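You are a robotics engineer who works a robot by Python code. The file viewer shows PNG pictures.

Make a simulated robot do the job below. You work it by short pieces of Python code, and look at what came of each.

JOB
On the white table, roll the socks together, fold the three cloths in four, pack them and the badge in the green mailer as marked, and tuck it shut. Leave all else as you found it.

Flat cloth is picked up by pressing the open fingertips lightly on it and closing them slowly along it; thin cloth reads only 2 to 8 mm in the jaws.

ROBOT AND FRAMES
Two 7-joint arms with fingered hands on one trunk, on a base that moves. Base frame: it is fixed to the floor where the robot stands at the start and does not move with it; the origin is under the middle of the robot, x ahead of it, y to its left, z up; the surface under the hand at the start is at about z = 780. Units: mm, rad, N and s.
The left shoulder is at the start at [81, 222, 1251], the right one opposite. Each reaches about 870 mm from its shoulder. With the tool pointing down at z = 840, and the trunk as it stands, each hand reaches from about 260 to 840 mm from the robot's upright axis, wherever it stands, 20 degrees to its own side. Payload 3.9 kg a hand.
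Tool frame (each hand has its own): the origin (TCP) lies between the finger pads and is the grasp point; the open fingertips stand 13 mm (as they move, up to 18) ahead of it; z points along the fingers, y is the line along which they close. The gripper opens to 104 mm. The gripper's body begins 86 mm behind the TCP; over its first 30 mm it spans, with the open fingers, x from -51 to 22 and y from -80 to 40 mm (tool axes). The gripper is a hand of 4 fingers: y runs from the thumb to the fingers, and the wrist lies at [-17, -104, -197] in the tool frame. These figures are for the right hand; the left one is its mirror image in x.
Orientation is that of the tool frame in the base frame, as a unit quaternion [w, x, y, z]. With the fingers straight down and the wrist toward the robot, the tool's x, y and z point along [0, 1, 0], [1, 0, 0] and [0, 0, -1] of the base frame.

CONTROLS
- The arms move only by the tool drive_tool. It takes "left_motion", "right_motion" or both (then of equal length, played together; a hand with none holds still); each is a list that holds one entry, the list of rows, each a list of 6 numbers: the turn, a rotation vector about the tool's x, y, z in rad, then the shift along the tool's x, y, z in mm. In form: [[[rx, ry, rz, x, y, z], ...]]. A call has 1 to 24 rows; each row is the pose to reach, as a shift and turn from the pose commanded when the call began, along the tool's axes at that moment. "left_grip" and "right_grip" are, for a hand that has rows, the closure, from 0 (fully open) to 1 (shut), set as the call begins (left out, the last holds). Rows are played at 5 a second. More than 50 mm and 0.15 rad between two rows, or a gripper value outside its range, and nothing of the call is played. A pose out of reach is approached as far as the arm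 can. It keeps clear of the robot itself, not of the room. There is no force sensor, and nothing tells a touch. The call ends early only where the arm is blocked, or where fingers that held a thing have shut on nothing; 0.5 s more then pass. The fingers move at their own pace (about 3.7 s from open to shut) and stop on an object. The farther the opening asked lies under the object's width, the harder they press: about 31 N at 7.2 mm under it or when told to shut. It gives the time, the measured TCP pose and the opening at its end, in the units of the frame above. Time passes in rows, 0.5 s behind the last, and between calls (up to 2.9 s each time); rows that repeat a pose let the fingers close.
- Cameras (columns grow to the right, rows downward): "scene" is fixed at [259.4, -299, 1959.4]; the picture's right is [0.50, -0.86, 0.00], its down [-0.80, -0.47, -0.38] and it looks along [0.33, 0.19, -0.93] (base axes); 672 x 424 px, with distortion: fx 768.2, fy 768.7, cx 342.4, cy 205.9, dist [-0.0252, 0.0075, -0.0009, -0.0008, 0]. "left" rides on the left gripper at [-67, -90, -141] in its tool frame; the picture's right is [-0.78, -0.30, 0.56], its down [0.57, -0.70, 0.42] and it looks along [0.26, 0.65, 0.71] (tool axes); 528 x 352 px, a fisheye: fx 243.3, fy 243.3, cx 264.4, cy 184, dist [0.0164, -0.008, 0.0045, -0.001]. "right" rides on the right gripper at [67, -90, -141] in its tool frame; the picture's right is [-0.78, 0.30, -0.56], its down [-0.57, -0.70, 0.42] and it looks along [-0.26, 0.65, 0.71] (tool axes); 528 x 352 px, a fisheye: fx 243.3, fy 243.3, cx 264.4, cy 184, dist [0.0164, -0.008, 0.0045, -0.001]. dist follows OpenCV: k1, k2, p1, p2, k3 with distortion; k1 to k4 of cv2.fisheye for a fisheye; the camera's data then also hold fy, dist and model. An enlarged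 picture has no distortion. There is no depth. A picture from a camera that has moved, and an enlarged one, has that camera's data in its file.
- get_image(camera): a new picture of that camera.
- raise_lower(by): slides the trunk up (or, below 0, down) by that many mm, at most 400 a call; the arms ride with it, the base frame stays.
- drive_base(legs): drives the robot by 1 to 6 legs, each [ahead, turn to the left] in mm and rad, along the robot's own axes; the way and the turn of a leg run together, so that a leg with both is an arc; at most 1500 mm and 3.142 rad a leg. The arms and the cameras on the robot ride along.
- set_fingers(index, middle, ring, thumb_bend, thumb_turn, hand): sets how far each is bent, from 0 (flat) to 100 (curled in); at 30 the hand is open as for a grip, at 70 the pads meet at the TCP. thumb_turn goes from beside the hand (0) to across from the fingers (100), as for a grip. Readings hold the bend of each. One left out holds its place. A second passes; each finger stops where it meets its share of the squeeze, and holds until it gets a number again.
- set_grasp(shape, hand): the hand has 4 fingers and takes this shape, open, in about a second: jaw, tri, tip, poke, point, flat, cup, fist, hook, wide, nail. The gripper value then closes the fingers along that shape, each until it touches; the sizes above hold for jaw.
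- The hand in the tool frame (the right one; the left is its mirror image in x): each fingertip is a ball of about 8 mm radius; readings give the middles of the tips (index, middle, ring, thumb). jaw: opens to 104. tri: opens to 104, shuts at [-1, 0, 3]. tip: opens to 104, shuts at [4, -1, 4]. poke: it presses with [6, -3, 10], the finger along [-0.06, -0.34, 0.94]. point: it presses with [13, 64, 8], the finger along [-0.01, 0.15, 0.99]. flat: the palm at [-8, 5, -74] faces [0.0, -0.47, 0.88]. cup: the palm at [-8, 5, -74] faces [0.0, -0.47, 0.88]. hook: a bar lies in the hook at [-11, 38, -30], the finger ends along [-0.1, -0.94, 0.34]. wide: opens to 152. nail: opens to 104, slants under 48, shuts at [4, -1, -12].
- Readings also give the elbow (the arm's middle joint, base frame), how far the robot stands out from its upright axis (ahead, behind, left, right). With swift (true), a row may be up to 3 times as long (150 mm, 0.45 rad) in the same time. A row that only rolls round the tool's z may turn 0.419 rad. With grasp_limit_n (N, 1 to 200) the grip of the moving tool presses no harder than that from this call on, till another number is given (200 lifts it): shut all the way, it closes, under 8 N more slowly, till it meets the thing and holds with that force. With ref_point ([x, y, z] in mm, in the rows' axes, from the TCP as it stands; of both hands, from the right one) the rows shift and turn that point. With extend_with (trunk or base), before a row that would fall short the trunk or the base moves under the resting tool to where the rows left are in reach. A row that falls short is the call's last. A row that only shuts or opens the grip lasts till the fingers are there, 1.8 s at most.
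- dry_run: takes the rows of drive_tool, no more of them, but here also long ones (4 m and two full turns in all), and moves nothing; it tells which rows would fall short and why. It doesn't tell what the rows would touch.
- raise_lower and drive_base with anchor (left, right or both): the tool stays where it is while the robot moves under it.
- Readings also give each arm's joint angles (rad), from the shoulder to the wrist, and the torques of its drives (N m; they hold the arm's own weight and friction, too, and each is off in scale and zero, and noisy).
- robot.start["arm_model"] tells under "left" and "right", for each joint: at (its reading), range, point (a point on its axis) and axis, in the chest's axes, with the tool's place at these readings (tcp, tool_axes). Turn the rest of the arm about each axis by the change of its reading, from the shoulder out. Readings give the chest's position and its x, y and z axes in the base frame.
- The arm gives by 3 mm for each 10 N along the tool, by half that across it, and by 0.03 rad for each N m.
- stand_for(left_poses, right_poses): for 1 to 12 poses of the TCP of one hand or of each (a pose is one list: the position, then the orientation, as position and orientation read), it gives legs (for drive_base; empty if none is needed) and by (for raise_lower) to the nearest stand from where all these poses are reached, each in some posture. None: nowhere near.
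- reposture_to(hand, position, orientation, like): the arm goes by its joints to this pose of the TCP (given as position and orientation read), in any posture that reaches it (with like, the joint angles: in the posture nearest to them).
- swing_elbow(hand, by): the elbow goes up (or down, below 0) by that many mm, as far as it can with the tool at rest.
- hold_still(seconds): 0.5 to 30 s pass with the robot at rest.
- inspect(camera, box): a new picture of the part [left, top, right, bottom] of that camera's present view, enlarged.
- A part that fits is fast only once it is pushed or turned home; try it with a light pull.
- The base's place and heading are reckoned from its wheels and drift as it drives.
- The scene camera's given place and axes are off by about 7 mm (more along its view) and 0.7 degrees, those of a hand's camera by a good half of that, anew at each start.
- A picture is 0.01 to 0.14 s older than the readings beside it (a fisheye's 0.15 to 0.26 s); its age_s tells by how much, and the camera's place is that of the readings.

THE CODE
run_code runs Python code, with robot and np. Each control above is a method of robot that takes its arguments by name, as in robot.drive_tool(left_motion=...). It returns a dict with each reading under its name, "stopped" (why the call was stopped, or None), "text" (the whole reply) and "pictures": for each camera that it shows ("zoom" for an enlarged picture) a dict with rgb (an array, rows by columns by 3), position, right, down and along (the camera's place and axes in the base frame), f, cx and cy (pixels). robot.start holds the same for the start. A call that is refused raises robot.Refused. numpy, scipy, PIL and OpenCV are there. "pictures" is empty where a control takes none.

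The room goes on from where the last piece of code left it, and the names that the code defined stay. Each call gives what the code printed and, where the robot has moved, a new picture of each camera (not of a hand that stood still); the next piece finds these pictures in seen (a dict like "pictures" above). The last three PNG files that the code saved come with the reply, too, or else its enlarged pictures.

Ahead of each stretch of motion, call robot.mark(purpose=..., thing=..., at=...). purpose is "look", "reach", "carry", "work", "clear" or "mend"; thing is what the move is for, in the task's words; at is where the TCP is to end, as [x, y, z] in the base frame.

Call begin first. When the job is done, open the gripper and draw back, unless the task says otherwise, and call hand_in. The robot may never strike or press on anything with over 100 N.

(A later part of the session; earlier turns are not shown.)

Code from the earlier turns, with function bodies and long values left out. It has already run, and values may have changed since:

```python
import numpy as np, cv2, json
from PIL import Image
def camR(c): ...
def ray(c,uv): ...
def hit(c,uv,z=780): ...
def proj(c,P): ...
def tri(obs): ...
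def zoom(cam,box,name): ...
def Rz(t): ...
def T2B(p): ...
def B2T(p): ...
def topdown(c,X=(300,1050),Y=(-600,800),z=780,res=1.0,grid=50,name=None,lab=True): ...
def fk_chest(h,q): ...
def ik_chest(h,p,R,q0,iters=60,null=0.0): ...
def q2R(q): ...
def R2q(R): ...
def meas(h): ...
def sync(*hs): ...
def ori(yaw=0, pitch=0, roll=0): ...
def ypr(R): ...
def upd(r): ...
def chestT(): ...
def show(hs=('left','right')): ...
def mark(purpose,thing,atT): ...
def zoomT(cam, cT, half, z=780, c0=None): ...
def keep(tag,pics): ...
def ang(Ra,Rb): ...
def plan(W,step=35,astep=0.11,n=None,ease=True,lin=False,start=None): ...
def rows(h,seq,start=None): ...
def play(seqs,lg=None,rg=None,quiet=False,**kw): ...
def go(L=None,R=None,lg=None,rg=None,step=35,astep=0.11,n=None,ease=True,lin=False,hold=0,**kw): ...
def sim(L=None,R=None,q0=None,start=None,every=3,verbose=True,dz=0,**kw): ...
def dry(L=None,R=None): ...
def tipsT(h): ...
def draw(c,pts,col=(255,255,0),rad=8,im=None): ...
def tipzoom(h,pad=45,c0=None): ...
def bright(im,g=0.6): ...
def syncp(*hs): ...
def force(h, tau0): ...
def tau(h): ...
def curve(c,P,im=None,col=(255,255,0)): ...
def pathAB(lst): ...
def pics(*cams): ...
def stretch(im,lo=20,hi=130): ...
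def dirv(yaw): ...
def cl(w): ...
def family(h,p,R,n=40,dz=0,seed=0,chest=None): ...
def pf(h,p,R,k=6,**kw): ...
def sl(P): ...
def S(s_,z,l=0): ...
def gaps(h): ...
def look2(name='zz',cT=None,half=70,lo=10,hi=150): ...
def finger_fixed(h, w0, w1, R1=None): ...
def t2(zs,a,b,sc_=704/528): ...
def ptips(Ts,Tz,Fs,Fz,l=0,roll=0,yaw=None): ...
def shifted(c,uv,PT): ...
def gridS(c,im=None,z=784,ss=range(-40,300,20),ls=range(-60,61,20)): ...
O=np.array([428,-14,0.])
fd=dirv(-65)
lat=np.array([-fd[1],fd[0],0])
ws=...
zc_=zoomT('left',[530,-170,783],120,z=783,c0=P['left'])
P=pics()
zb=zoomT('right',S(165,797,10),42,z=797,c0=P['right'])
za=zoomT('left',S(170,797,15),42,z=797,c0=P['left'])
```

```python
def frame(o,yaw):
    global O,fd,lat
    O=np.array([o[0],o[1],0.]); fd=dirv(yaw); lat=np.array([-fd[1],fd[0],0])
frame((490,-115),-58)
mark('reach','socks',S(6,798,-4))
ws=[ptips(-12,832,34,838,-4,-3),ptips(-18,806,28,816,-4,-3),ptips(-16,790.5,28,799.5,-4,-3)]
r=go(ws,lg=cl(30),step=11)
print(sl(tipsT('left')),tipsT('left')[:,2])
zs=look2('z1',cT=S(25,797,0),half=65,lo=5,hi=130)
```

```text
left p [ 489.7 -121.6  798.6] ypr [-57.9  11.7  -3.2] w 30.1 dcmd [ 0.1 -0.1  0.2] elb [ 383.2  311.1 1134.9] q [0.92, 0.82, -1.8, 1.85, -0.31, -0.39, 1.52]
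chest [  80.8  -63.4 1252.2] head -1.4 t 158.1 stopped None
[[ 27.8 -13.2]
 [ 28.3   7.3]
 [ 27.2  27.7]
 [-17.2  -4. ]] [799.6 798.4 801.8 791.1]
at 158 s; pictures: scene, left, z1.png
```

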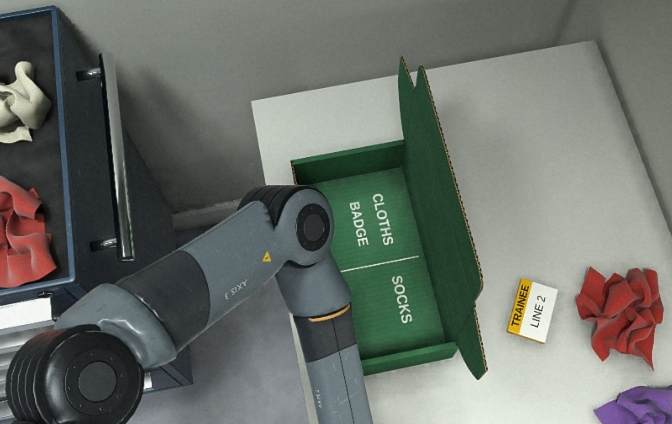

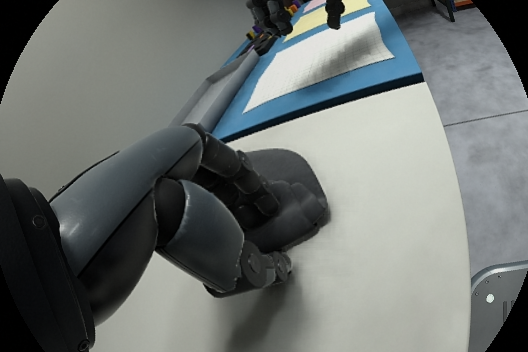

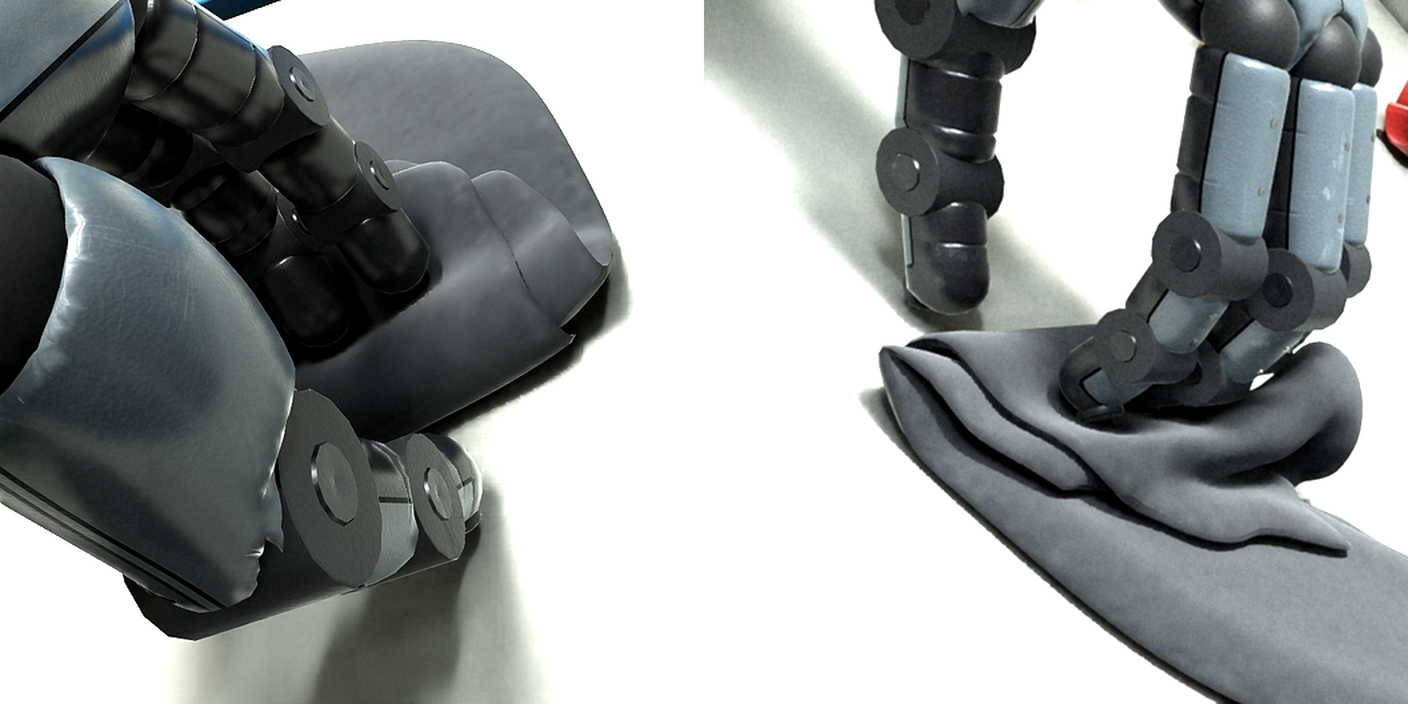

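```python
mark('work','socks',[562,-186,815])
r=go([ptips(-5,790.3,26,798.5,-4,-3),ptips(5,791,23,798,-4,-3)],lg=1,n=6,ease=False,lin=True,hold=1,grasp_limit_n=12)
print(gaps('left'),sl(tipsT('left')),tipsT('left')[:,2])
ws=[(S(17,814,-4),ori(-57,10,-2)),([507,-144,838],ori(-52,-10,0)),([522,-159,852],ori(-44,-24,0)),([542,-174,845],ori(-33,-35,0)),([556,-183,828],ori(-26,-40,0)),([563,-187,816],ori(-23,-40,0))]
print(sim(L=ws,step=9,verbose=False))
r=go(ws[:3],step=9)
print(gaps('left'))
zs=look2('z1',cT=[520,-160,810],half=65,lo=5,hi=130)
```

```text
left p [ 493.3 -128.2  799.4] ypr [-58.2  21.2  -3.1] w 0.0 dcmd [-0.2 -0.4  1.6] elb [ 323.4  328.2 1078.9] q [0.6, 0.81, -1.51, 1.76, -0.63, -0.24, 1.55]
chest [  80.6  -63.5 1252.2] head -1.4 t 159.9 stopped None
[ 0.5  2.2 16.3] [[ 20.3 -11.9]
 [ 20.8   6. ]
 [ 16.8  25.8]
 [  6.6  -4.4]] [797.5 797.  797.6 792.3]
{'left': (array([ 1.5,  0. , -1.9,  1.1,  1.9, -1. ,  0.9]), np.float64(0.26318305617547977))}
left p [ 522.2 -159.3  851.1] ypr [-43.9 -24.2   0.1] w 0.0 dcmd [ 0.2 -0.3 -0.9] elb [ 464.9  123.  1305. ] q [1.74, 0.35, -2.06, 1.76, 1.33, -0.65, 1.14]
chest [  81.1  -63.3 1253. ] head -1.4 t 162.3 stopped None
[-1.8 -0.2 13.1]
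at 162 s; pictures: scene, left, z1.png
```

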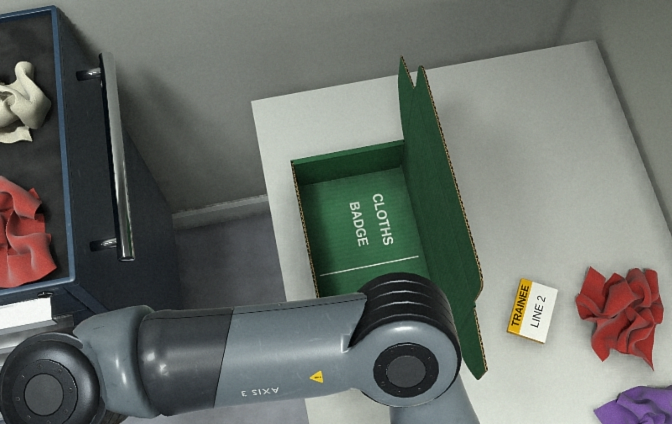

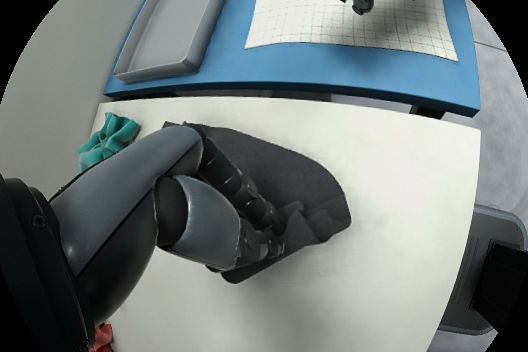

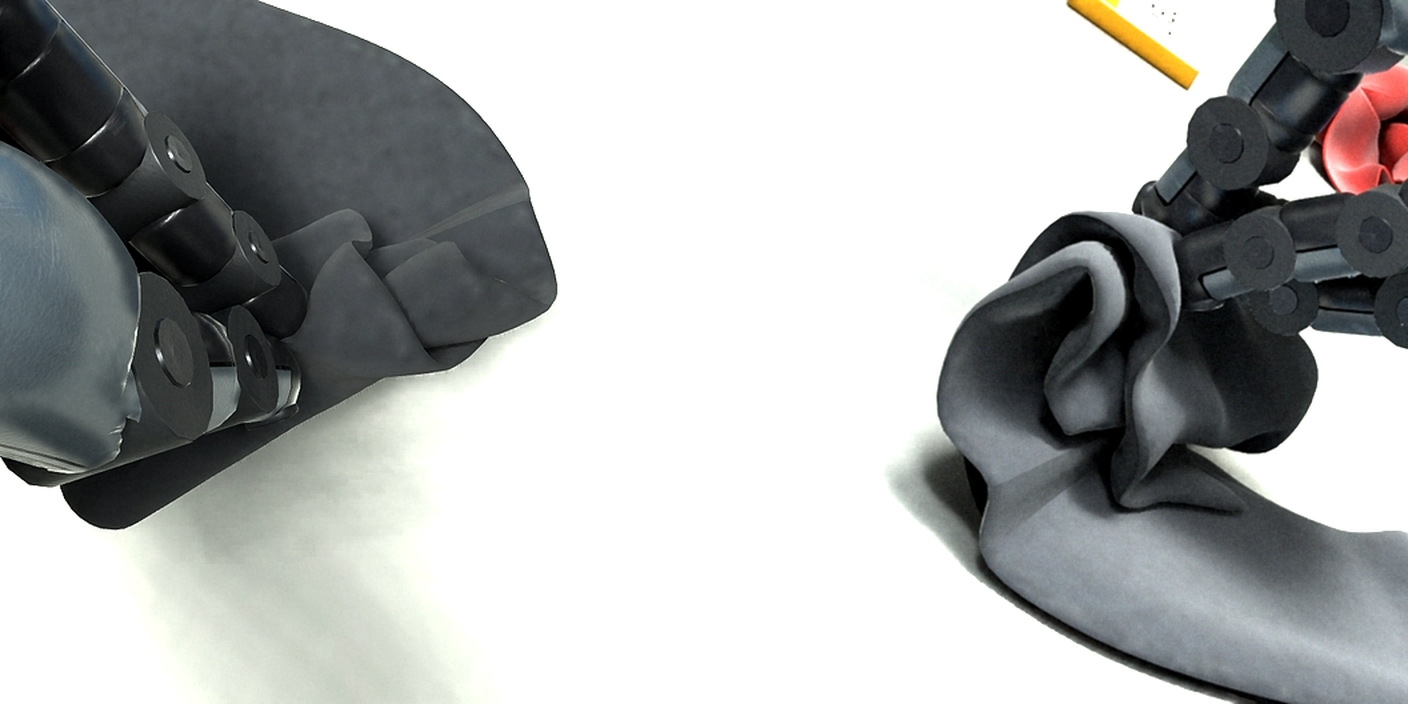

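```python
ws=[([541,-174,853],ori(-34,-33,0)),([558,-185,835],ori(-26,-39,0)),([566,-190,818],ori(-23,-40,0))]
r=go(ws,step=9)
print(gaps('left'),tipsT('left'))
zs=look2('z1',cT=[545,-180,805],half=70,lo=5,hi=130)
```

```text
left p [ 565.7 -190.   816.9] ypr [-22.9 -40.1  -0.1] w 0.0 dcmd [-0.3 -0.  -1.1] elb [ 446.3   57.9 1217.9] q [1.51, 0.05, -1.88, 1.05, 1.81, -1.03, 0.86]
chest [  81.1  -63.7 1253. ] head -1.4 t 164.5 stopped None
[-1.8 -0.2 13.1] [[ 563.  -196.4  811.7]
 [ 570.2 -179.6  811.4]
 [ 576.5 -163.3  815.6]
 [ 558.4 -185.8  819.9]]
at 164 s; pictures: scene, left, z1.png
```

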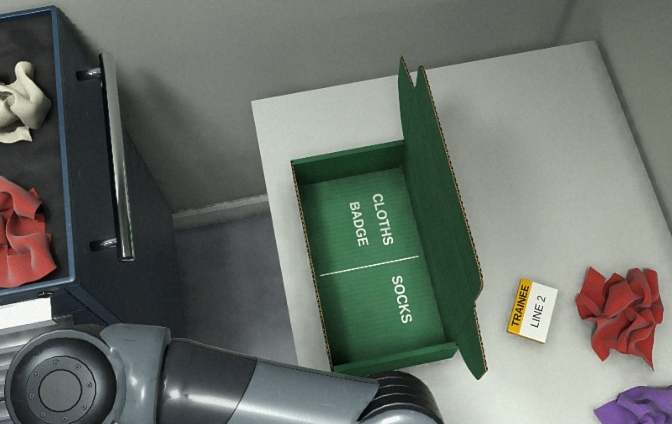

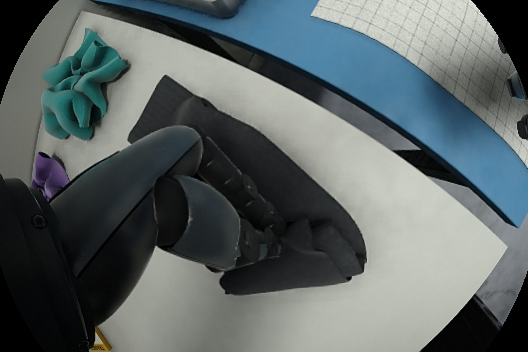

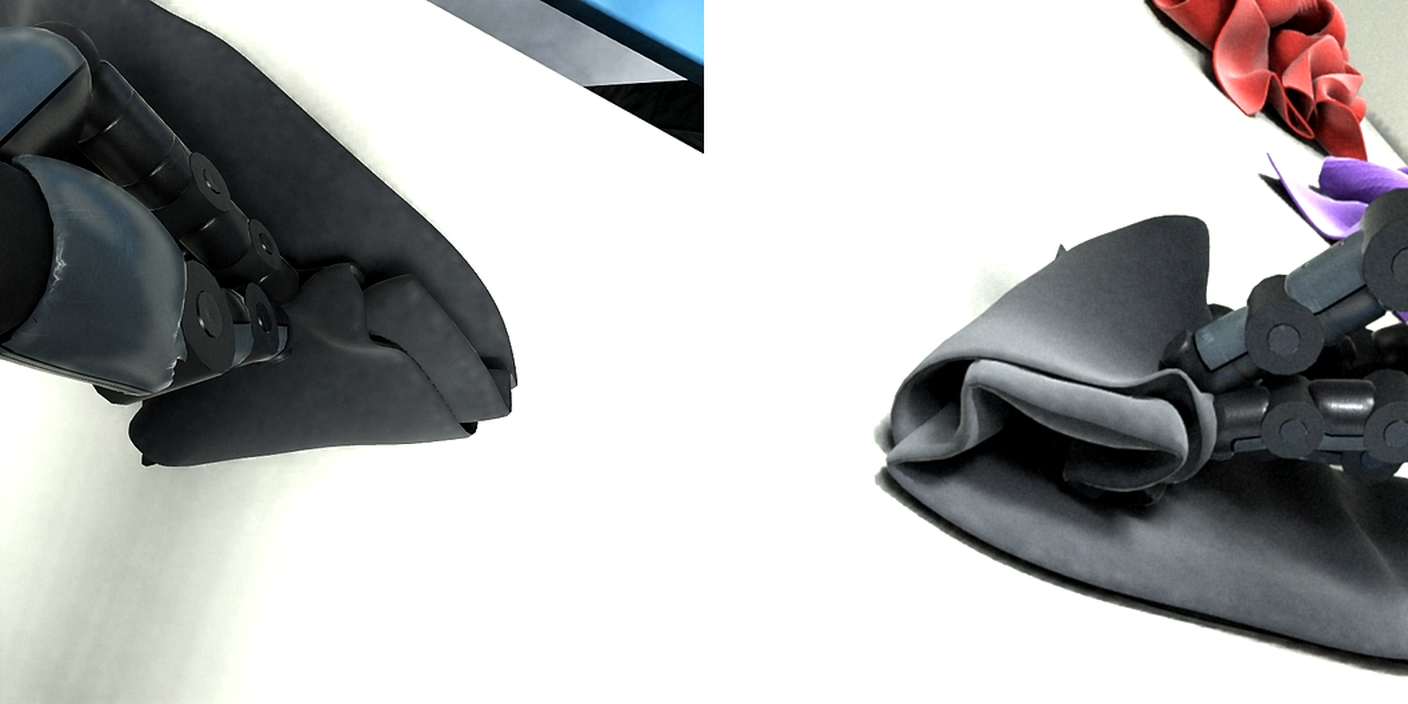

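```python
frame((566,-190),-23)
mark('clear','socks',S(-10,860,0))
r=go([ptips(-18,828,6,810,0,0)],lg=cl(15),n=4,ease=False,quiet=True)
r=go([ptips(-14,820,20,807,0,0),ptips(-10,814,32,806,0,0),ptips(-10,830,34,824,0,0,-21),ptips(-30,860,15,862,-5,-2,-16)],lg=cl(30),step=9)
zs=look2('z1',cT=[545,-185,800],half=75,lo=5,hi=130)
P=pics('left'); zc_=zoomT('left',[560,-190,783],130,z=783,c0=P['left'])
Image.fromarray(bright(topdown(zc_,X=(440,800),Y=(-300,-60),res=0.45,z=792,grid=50))).save('m1.png')
```

```text
left p [ 557.3 -190.9  863.4] ypr [-15.9   2.4  -2. ] w 28.8 dcmd [ 0.3  0.6 -1.1] elb [ 467.1  146.2 1260. ] q [1.57, 0.38, -2.05, 1.84, 0.49, -0.99, 2.15]
chest [  81.   -63.2 1253.4] head -1.4 t 168.4 stopped None
at 168 s; pictures: scene, left, z1.png, m1.png
```

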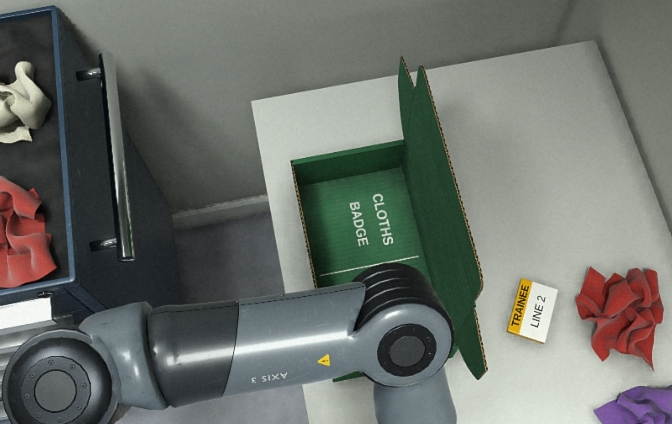

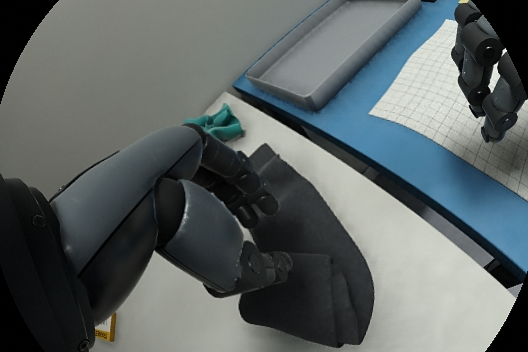

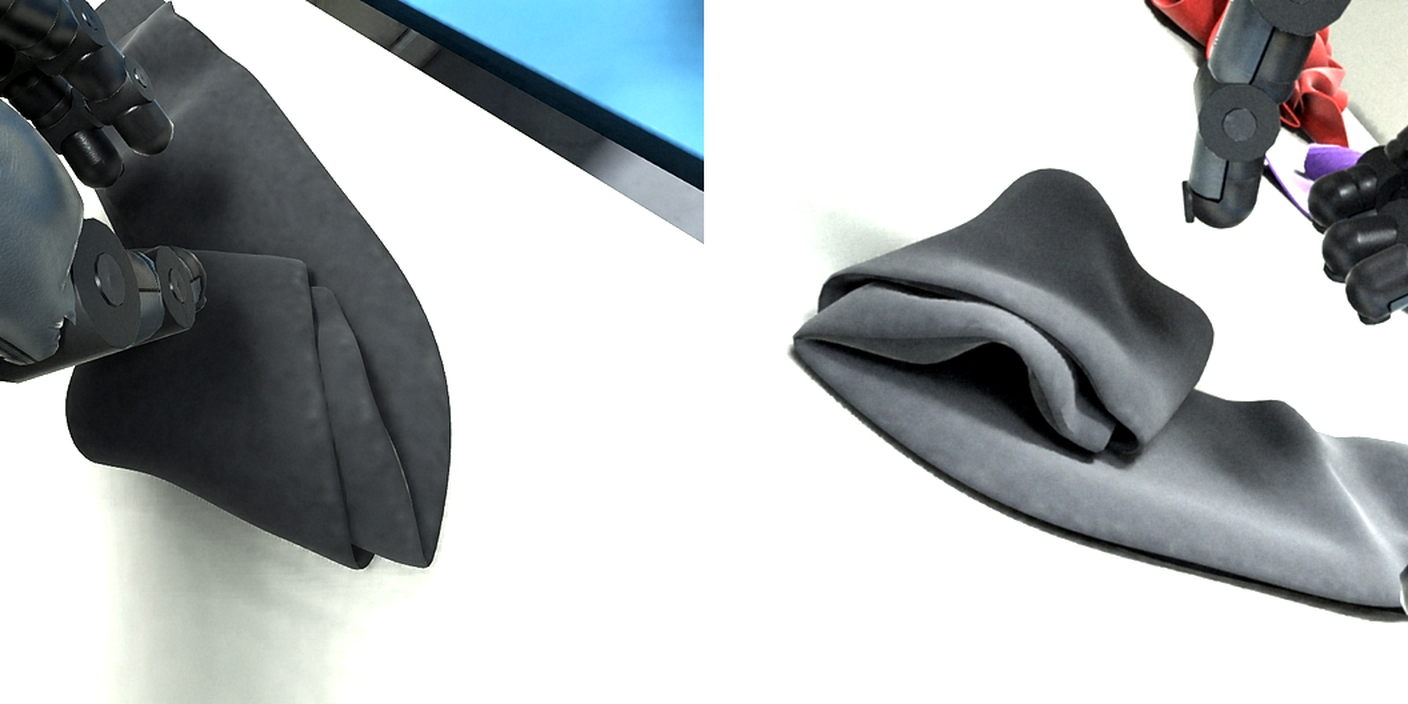

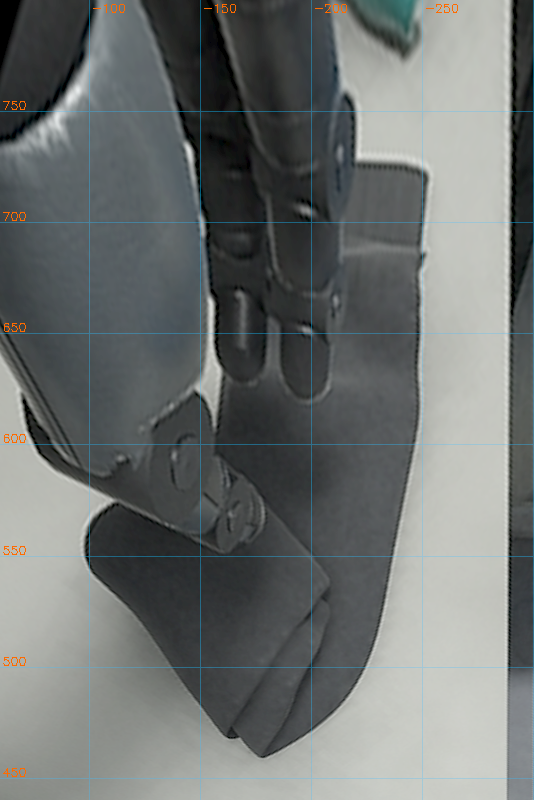

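```python
frame((494,-149),-48)
mark('reach','socks',S(8,800,-2))
ws=[ptips(-8,845,38,850,-2,-3,-36),ptips(-18,810,31,822,-2,-3),ptips(-16,790.5,31,801.5,-2,-3)]
r=go(ws,lg=cl(32),step=12)
print(sl(tipsT('left')),tipsT('left')[:,2])
zs=look2('z1',cT=S(25,797,0),half=65,lo=5,hi=130)
```

```text
left p [ 497.5 -155.1  799.1] ypr [-47.9  13.2  -3.1] w 31.4 dcmd [ 0.3  0.1 -0.3] elb [ 448.5  226.5 1196.1] q [1.31, 0.58, -2.18, 1.79, -0.45, -0.66, 2.22]
chest [  80.7  -63.3 1252. ] head -1.4 t 170.9 stopped None
[[ 29.8 -11.7]
 [ 30.3   9.8]
 [ 29.5  31. ]
 [-15.5  -1.4]] [800.8 799.1 803.1 790.3]
at 171 s; pictures: scene, left, z1.png
```

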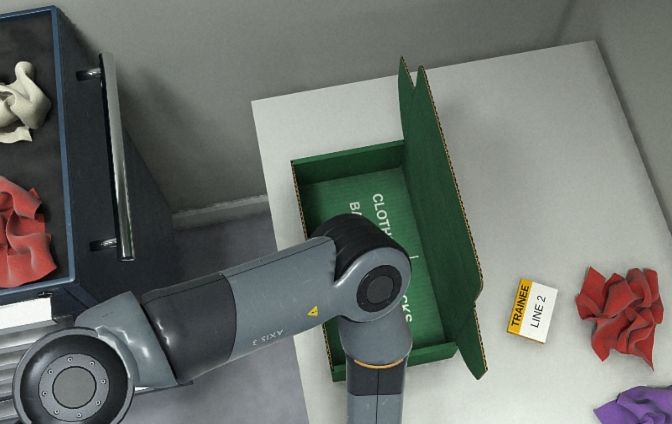

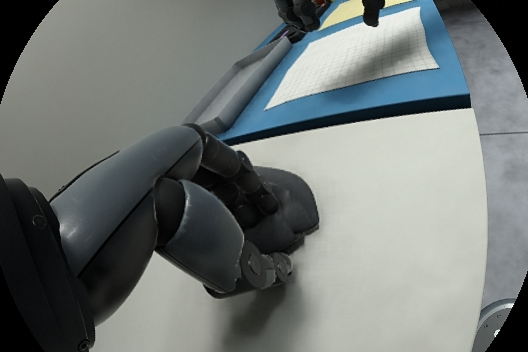

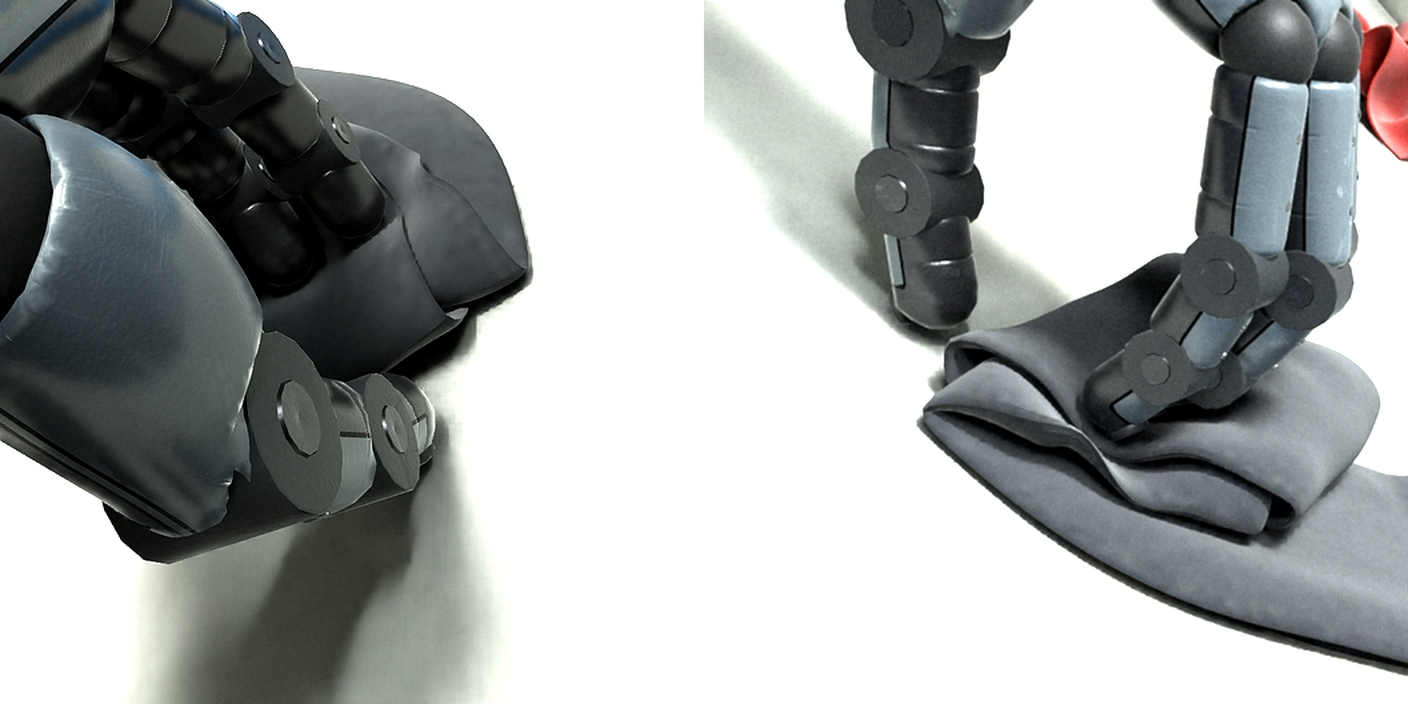

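```python
mark('work','socks',[600,-220,820])
r=go([ptips(-4,790.3,29,800,-2,-3),ptips(7,791.5,26,799.5,-2,-3)],lg=1,n=6,ease=False,lin=True,hold=1,grasp_limit_n=12)
print(gaps('left'),sl(tipsT('left')),tipsT('left')[:,2])
ws=[(S(20,816,-2),ori(-47,10,-2)),([521,-177,842],ori(-42,-8,0)),([543,-193,858],ori(-32,-20,0)),([570,-208,854],ori(-20,-28,0)),([592,-217,836],ori(-13,-32,0)),([602,-220,821],ori(-10,-33,0))]
print(sim(L=ws,step=9,verbose=False))
r=go(ws,step=9)
print(gaps('left'),tipsT('left'))
zs=look2('z1',cT=[580,-205,805],half=70,lo=5,hi=130)
```

```text
left p [ 503.  -161.8  799.4] ypr [-47.9  22.8  -3. ] w 0.0 dcmd [ 0.2 -0.3  0.7] elb [ 434.2  242.  1165. ] q [1.18, 0.6, -2.12, 1.71, -0.74, -0.71, 2.34]
chest [  80.6  -63.4 1251.6] head -1.4 t 173.0 stopped None
[ 2.4  4.1 15.6] [[22.4 -9.1]
 [23.2  9.2]
 [17.1 27.9]
 [ 7.2 -1.3]] [797.4 796.8 797.7 790.9]
{'left': (array([ 1.6, -0.1, -2.1,  0.9,  2.1, -0.9,  1. ]), np.float64(0.2682051623845634))}
left p [ 602.  -220.1  820.1] ypr [-10.  -33.1   0. ] w 0.0 dcmd [-0.  -0.1 -0.9] elb [ 438.4   35.4 1217.9] q [1.54, -0.03, -1.94, 0.94, 1.81, -0.96, 1.08]
chest [  81.1  -63.5 1251.2] head -1.4 t 177.1 stopped None
[ 2.3  2.8 13.2] [[ 601.8 -227.6  813.6]
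 [ 606.7 -210.6  813. ]
 [ 607.1 -191.2  820.3]
 [ 591.4 -215.6  822.6]]
at 178 s; pictures: scene, left, z1.png
```

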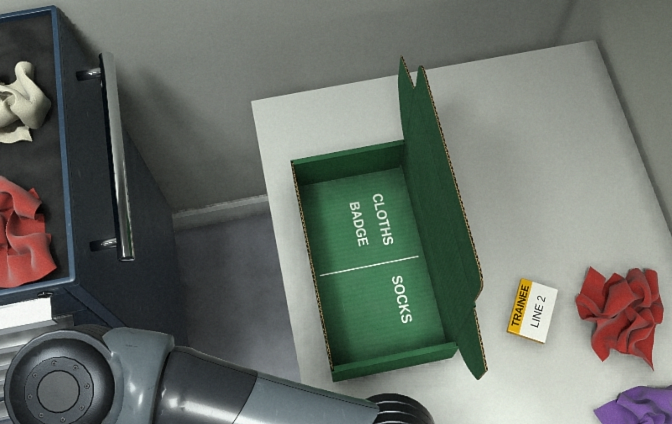

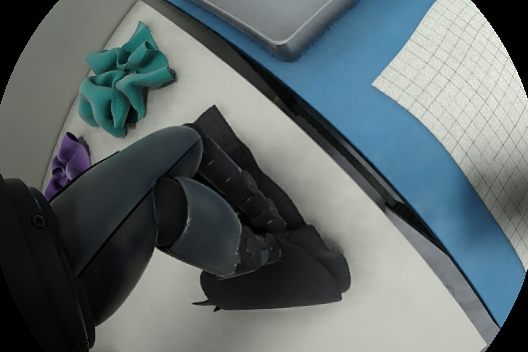

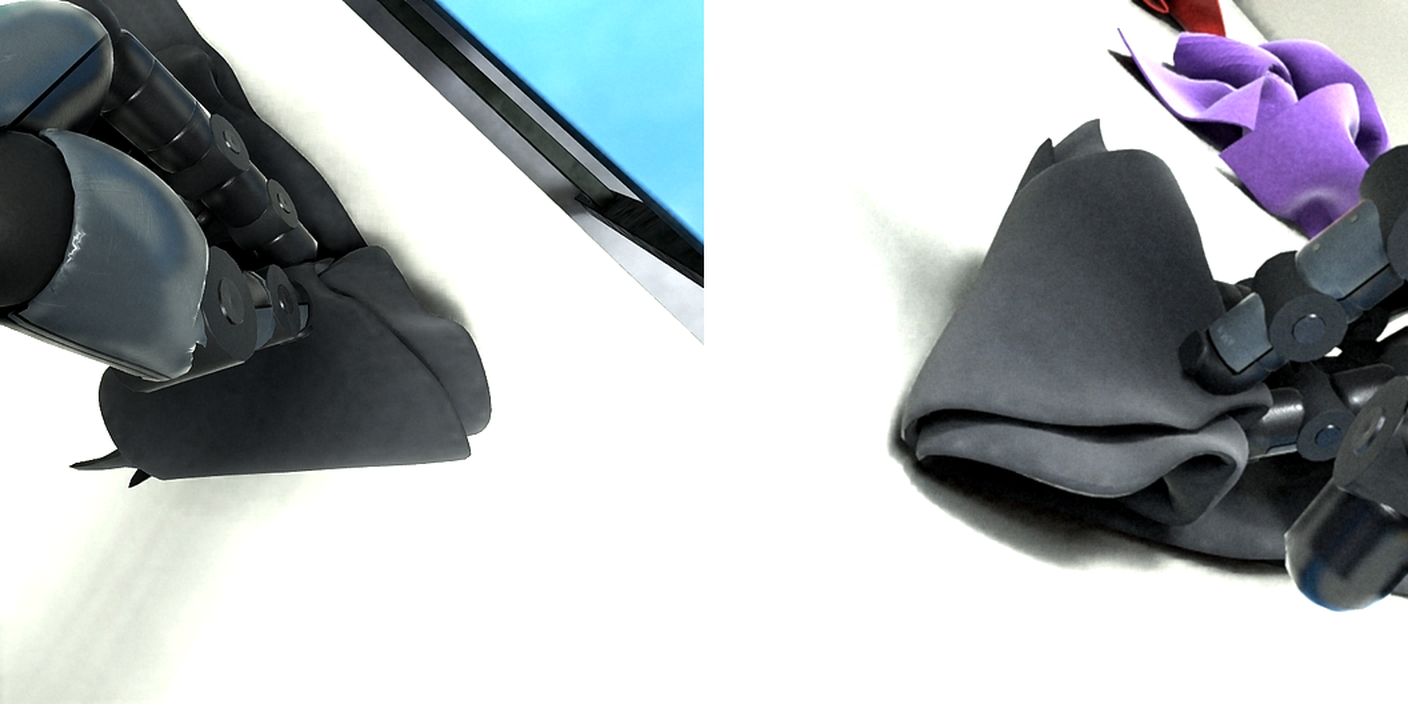

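```python
frame((602,-220),-10)
mark('clear','socks',[545,-170,880])
r=go([ptips(-22,829,7,812,0,0)],lg=cl(18),n=4,ease=False,quiet=True)
r=go([ptips(-20,823,17,809,0,0),ptips(-20,836,20,828,0,0),([560,-200,868],ori(-18,0,0)),([520,-130,880],ori(-30,5,0))],lg=cl(34),step=12)
zs=look2('z1',cT=[590,-200,800],half=80,lo=5,hi=130)
P=pics('left'); zc_=zoomT('left',[610,-200,783],130,z=783,c0=P['left'])
Image.fromarray(bright(topdown(zc_,X=(460,800),Y=(-300,-60),res=0.45,z=795,grid=50))).save('m1.png')
```

```text
left p [ 519.9 -129.4  879.3] ypr [-29.9   4.8  -0.1] w 33.7 dcmd [-0.1  0.6 -0.7] elb [ 461.5  201.9 1299. ] q [1.66, 0.6, -2.22, 2.09, 0.17, -0.89, 2.17]
chest [  81.2  -63.2 1252.8] head -1.4 t 182.4 stopped None
at 182 s; pictures: scene, left, z1.png, m1.png
```

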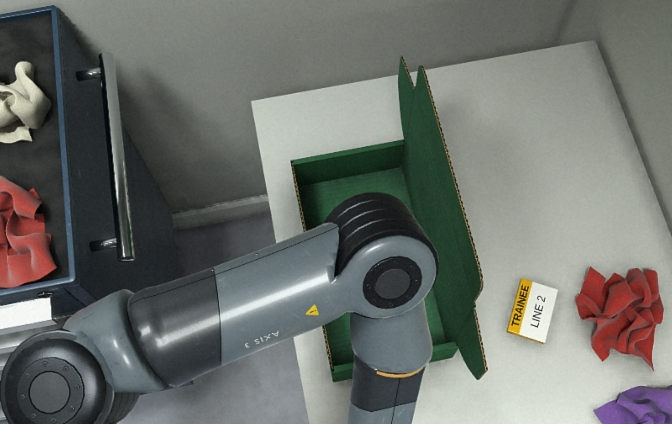

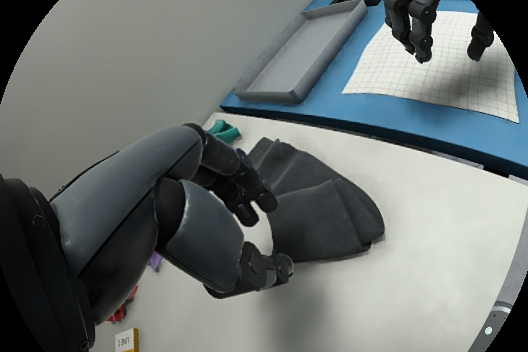

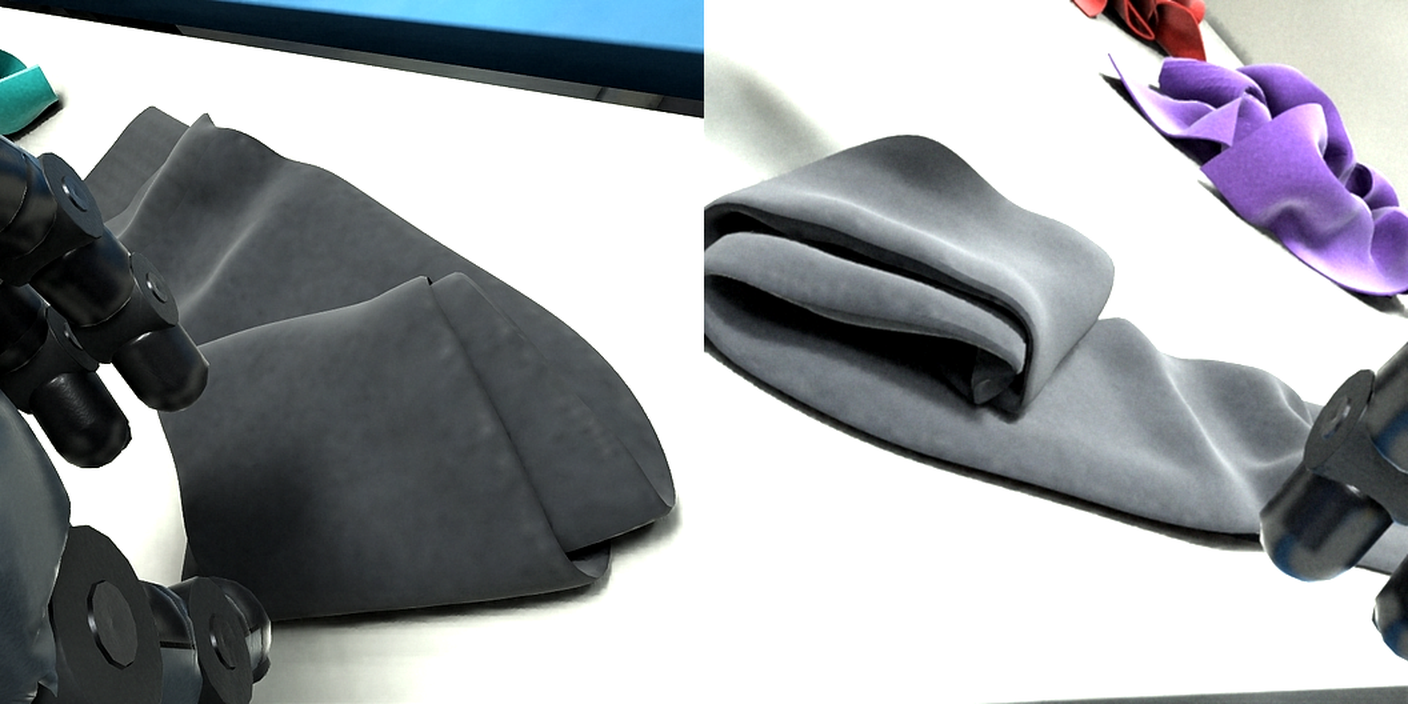

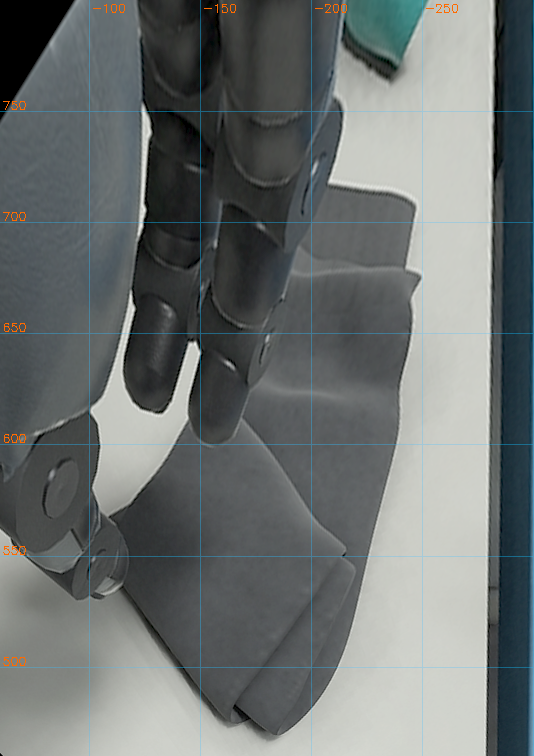

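```python
Lw=[([580,-60,900],ori(-25,0,0)),([645,10,905],ori(-25,0,0))]
Rw=[([490,-290,880],ori(10,15,0)),([510,-160,858],ori(-35,8,3))]
print(sim(L=Lw,R=Rw,every=4))
mark('reach','socks',Rw[-1][0])
syncp()
r=go(Lw,Rw,rg=cl(36),step=28,astep=0.13)
zs=look2('z1',cT=[555,-175,800],half=80,lo=5,hi=130)
P=pics('right'); zc_=zoomT('right',[580,-180,783],130,z=783,c0=P['right'])
Image.fromarray(bright(topdown(zc_,X=(440,780),Y=(-300,-60),res=0.45,z=795,grid=50))).save('m1.png')
```

```text
l 0 [ 525.9 -122.9  882.5] [1.67, 0.62, -2.23, 2.1, 0.18, -0.87, 2.16] err 0.1 0.0 elb [ 460.2  207.6 1303.9] wr [ 430.1  -49.2 1070.3]
l 4 [567.3 -74.4 897.6] [1.74, 0.76, -2.28, 2.09, 0.27, -0.72, 2.09] err 0.0 0.0 elb [ 447.3  238.4 1333.8] wr [ 477.6  -11.5 1092.1]
l 8 [605.3 -32.  902.8] [1.77, 0.85, -2.32, 2.03, 0.29, -0.58, 2.03] err 0.3 0.0 elb [ 435.8  261.9 1344.9] wr [ 517.6   27.6 1099.4]
l 12 [640.4   5.3 905. ] [1.77, 0.92, -2.35, 1.95, 0.28, -0.45, 1.98] err 0.2 0.0 elb [ 427.2  279.1 1346.9] wr [ 552.8   64.9 1101.6]
l 13 [645.  10. 905.] [1.76, 0.92, -2.36, 1.93, 0.28, -0.44, 1.97] err 0.1 0.0 elb [ 426.4  280.6 1346.7] wr [ 557.4   69.4 1101.6]
r 0 [ 463.4 -359.1  865.1] [-0.66, 1.12, 0.05, 2.22, 1.84, -0.43, -1.04] err 0.1 0.0 elb [  29.5 -537.5 1153.9] wr [ 343.8 -489.  1001.8]
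r 4 [ 484.7 -308.8  879. ] [-0.61, 0.52, -0.2, 2.39, 0.36, -0.71, 0.0] err 0.1 0.0 elb [  -7.6 -411.1 1035.2] wr [ 339.9 -374.5 1035.7]
r 8 [ 499.2 -246.7  877.2] [-0.58, -0.05, -0.46, 2.27, -0.46, -0.92, 0.33] err 0.0 0.0 elb [  10.9 -248.2  995.9] wr [ 352.5 -252.  1045.3]
r 12 [ 509.1 -171.3  861.4] [-0.57, -0.37, -0.62, 1.95, -1.11, -1.04, 0.91] err 0.0 0.0 elb [  41.8 -157.1 1012.9] wr [ 382.1 -124.9 1039. ]
r 13 [ 510. -160.  858.] [-0.53, -0.37, -0.64, 1.89, -1.15, -1.1, 1.01] err 0.0 0.0 elb [  49.6 -158.1 1009.5] wr [ 387.4 -107.3 1036.9]
{'left': (array([ 1.8,  0.9, -2.4,  1.9,  0.3, -0.4,  2. ]), np.float64(0.2699888848908052)), 'right': (array([-0.5, -0.4, -0.6,  1.9, -1.2, -1.1,  1. ]), np.float64(0.20128003240468734))}
left p [645.6   9.5 904.9] ypr [-25.    0.    0.1] w 33.7 dcmd [ 0.6 -0.5 -0.1] elb [ 420.8  300.7 1323.1] q [1.65, 0.98, -2.21, 1.95, 0.39, -0.51, 1.76]
right p [ 510.  -160.2  858.1] ypr [-35.    7.9   2.9] w 35.4 dcmd [ 0.  -0.2  0.1] elb [  77.  -237.7  974.2] q [-0.33, -0.09, -0.72, 1.92, -0.96, -1.35, 1.17]
chest [  80.8  -63.5 1252.6] head -1.4 t 185.6 stopped None
at 186 s; pictures: scene, right, left, z1.png, m1.png
```

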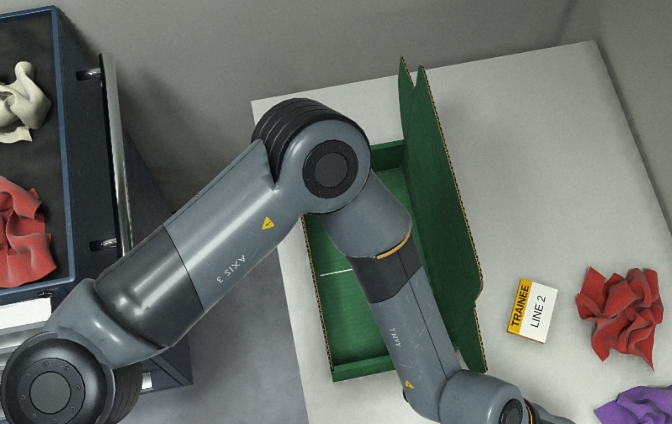

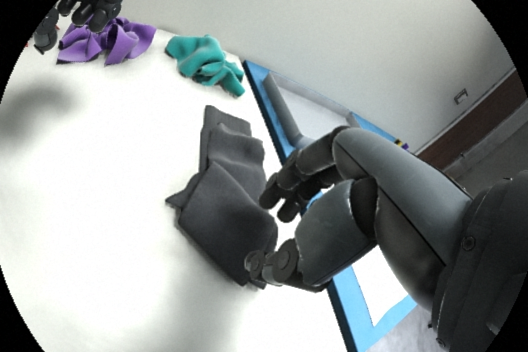

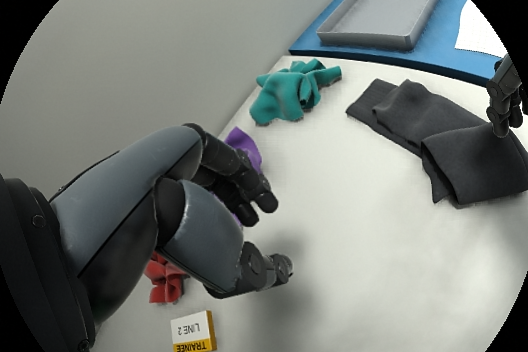

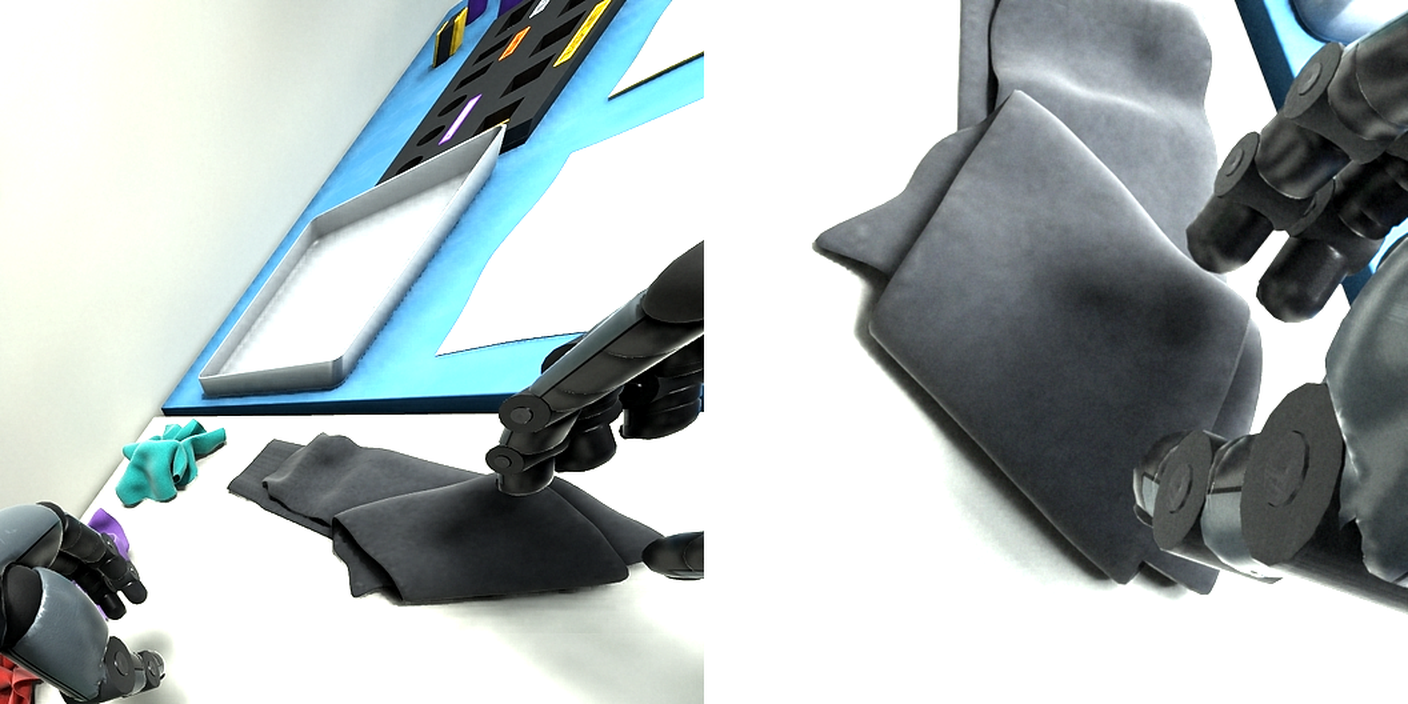

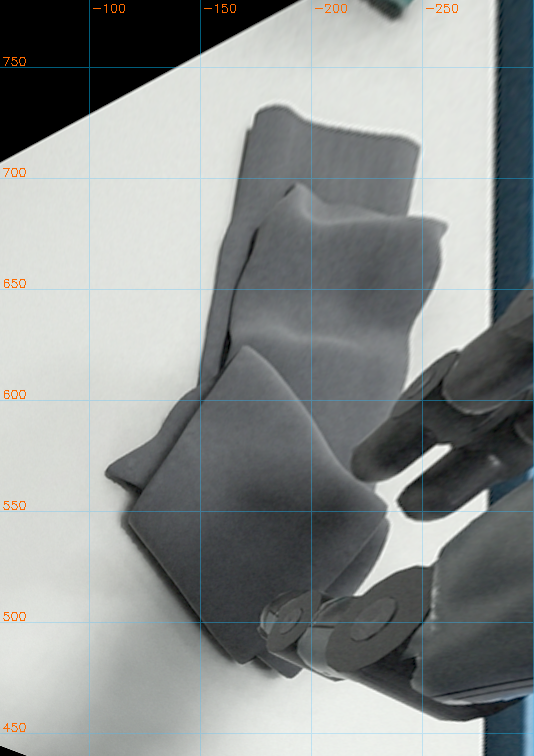

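```python
frame((512,-145),-48)
mark('reach','socks',S(12,800,3))
ws=[ptips(-18,820,38,832,3,3),ptips(-17,793,40,804,3,3)]
print(sim(R=ws,step=9,every=3))
r=go(R=ws,rg=cl(42),step=11)
print(sl(tipsT('right')),tipsT('right')[:,2])
def look3(cT,name='z1',half=65,lo=5,hi=130,hs=('left','right')):
    P=pics(*hs); zs=[zoomT(h,cT,half,z=cT[2],c0=P[h]) for h in hs]
    Image.fromarray(np.hstack([stretch(z['rgb'],lo,hi) for z in zs])).resize((704*len(hs),704),Image.LANCZOS).save(name+'.png'); return zs
zs=look3(S(35,797,0))
```

```text
r 0 [ 512.1 -157.7  854.1] [-0.32, -0.1, -0.72, 1.89, -0.99, -1.35, 1.21] err 0.0 0.0 elb [  79.8 -234.7  974.1] wr [ 390.   -99.8 1031.7]
r 3 [ 520.1 -150.1  831.5] [-0.27, -0.18, -0.71, 1.69, -1.12, -1.4, 1.45] err 0.0 0.0 elb [  97.3 -216.2  974.9] wr [ 403.4  -64.3 1001.4]
r 6 [ 521.3 -150.7  806.7] [-0.26, -0.17, -0.68, 1.63, -1.11, -1.38, 1.51] err 0.1 0.0 elb [ 100.5 -217.6  974.1] wr [407.2 -64.7 978.3]
r 7 [ 521.3 -151.2  801.9] [-0.26, -0.17, -0.68, 1.61, -1.11, -1.37, 1.52] err 0.0 0.0 elb [ 100.8 -218.3  973.8] wr [407.7 -65.6 974. ]
{'right': (array([-0.3, -0.2, -0.7,  1.6, -1.1, -1.4,  1.5]), np.float64(0.11403191982114147))}
right p [ 521.3 -150.9  801.8] ypr [-48.2  10.9   3.1] w 40.3 dcmd [-0.1  0.3 -0.1] elb [ 137.5 -276.4  962.2] q [-0.1, 0.04, -0.83, 1.65, -0.88, -1.56, 1.64]
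chest [  81.1  -63.4 1252.7] head -1.4 t 187.5 stopped None
[[ 38.   12.6]
 [ 38.4  -8. ]
 [ 38.5 -29.1]
 [-16.9   2.9]] [804.2 802.7 805.5 794. ]
at 187 s; pictures: scene, right, z1.png
```

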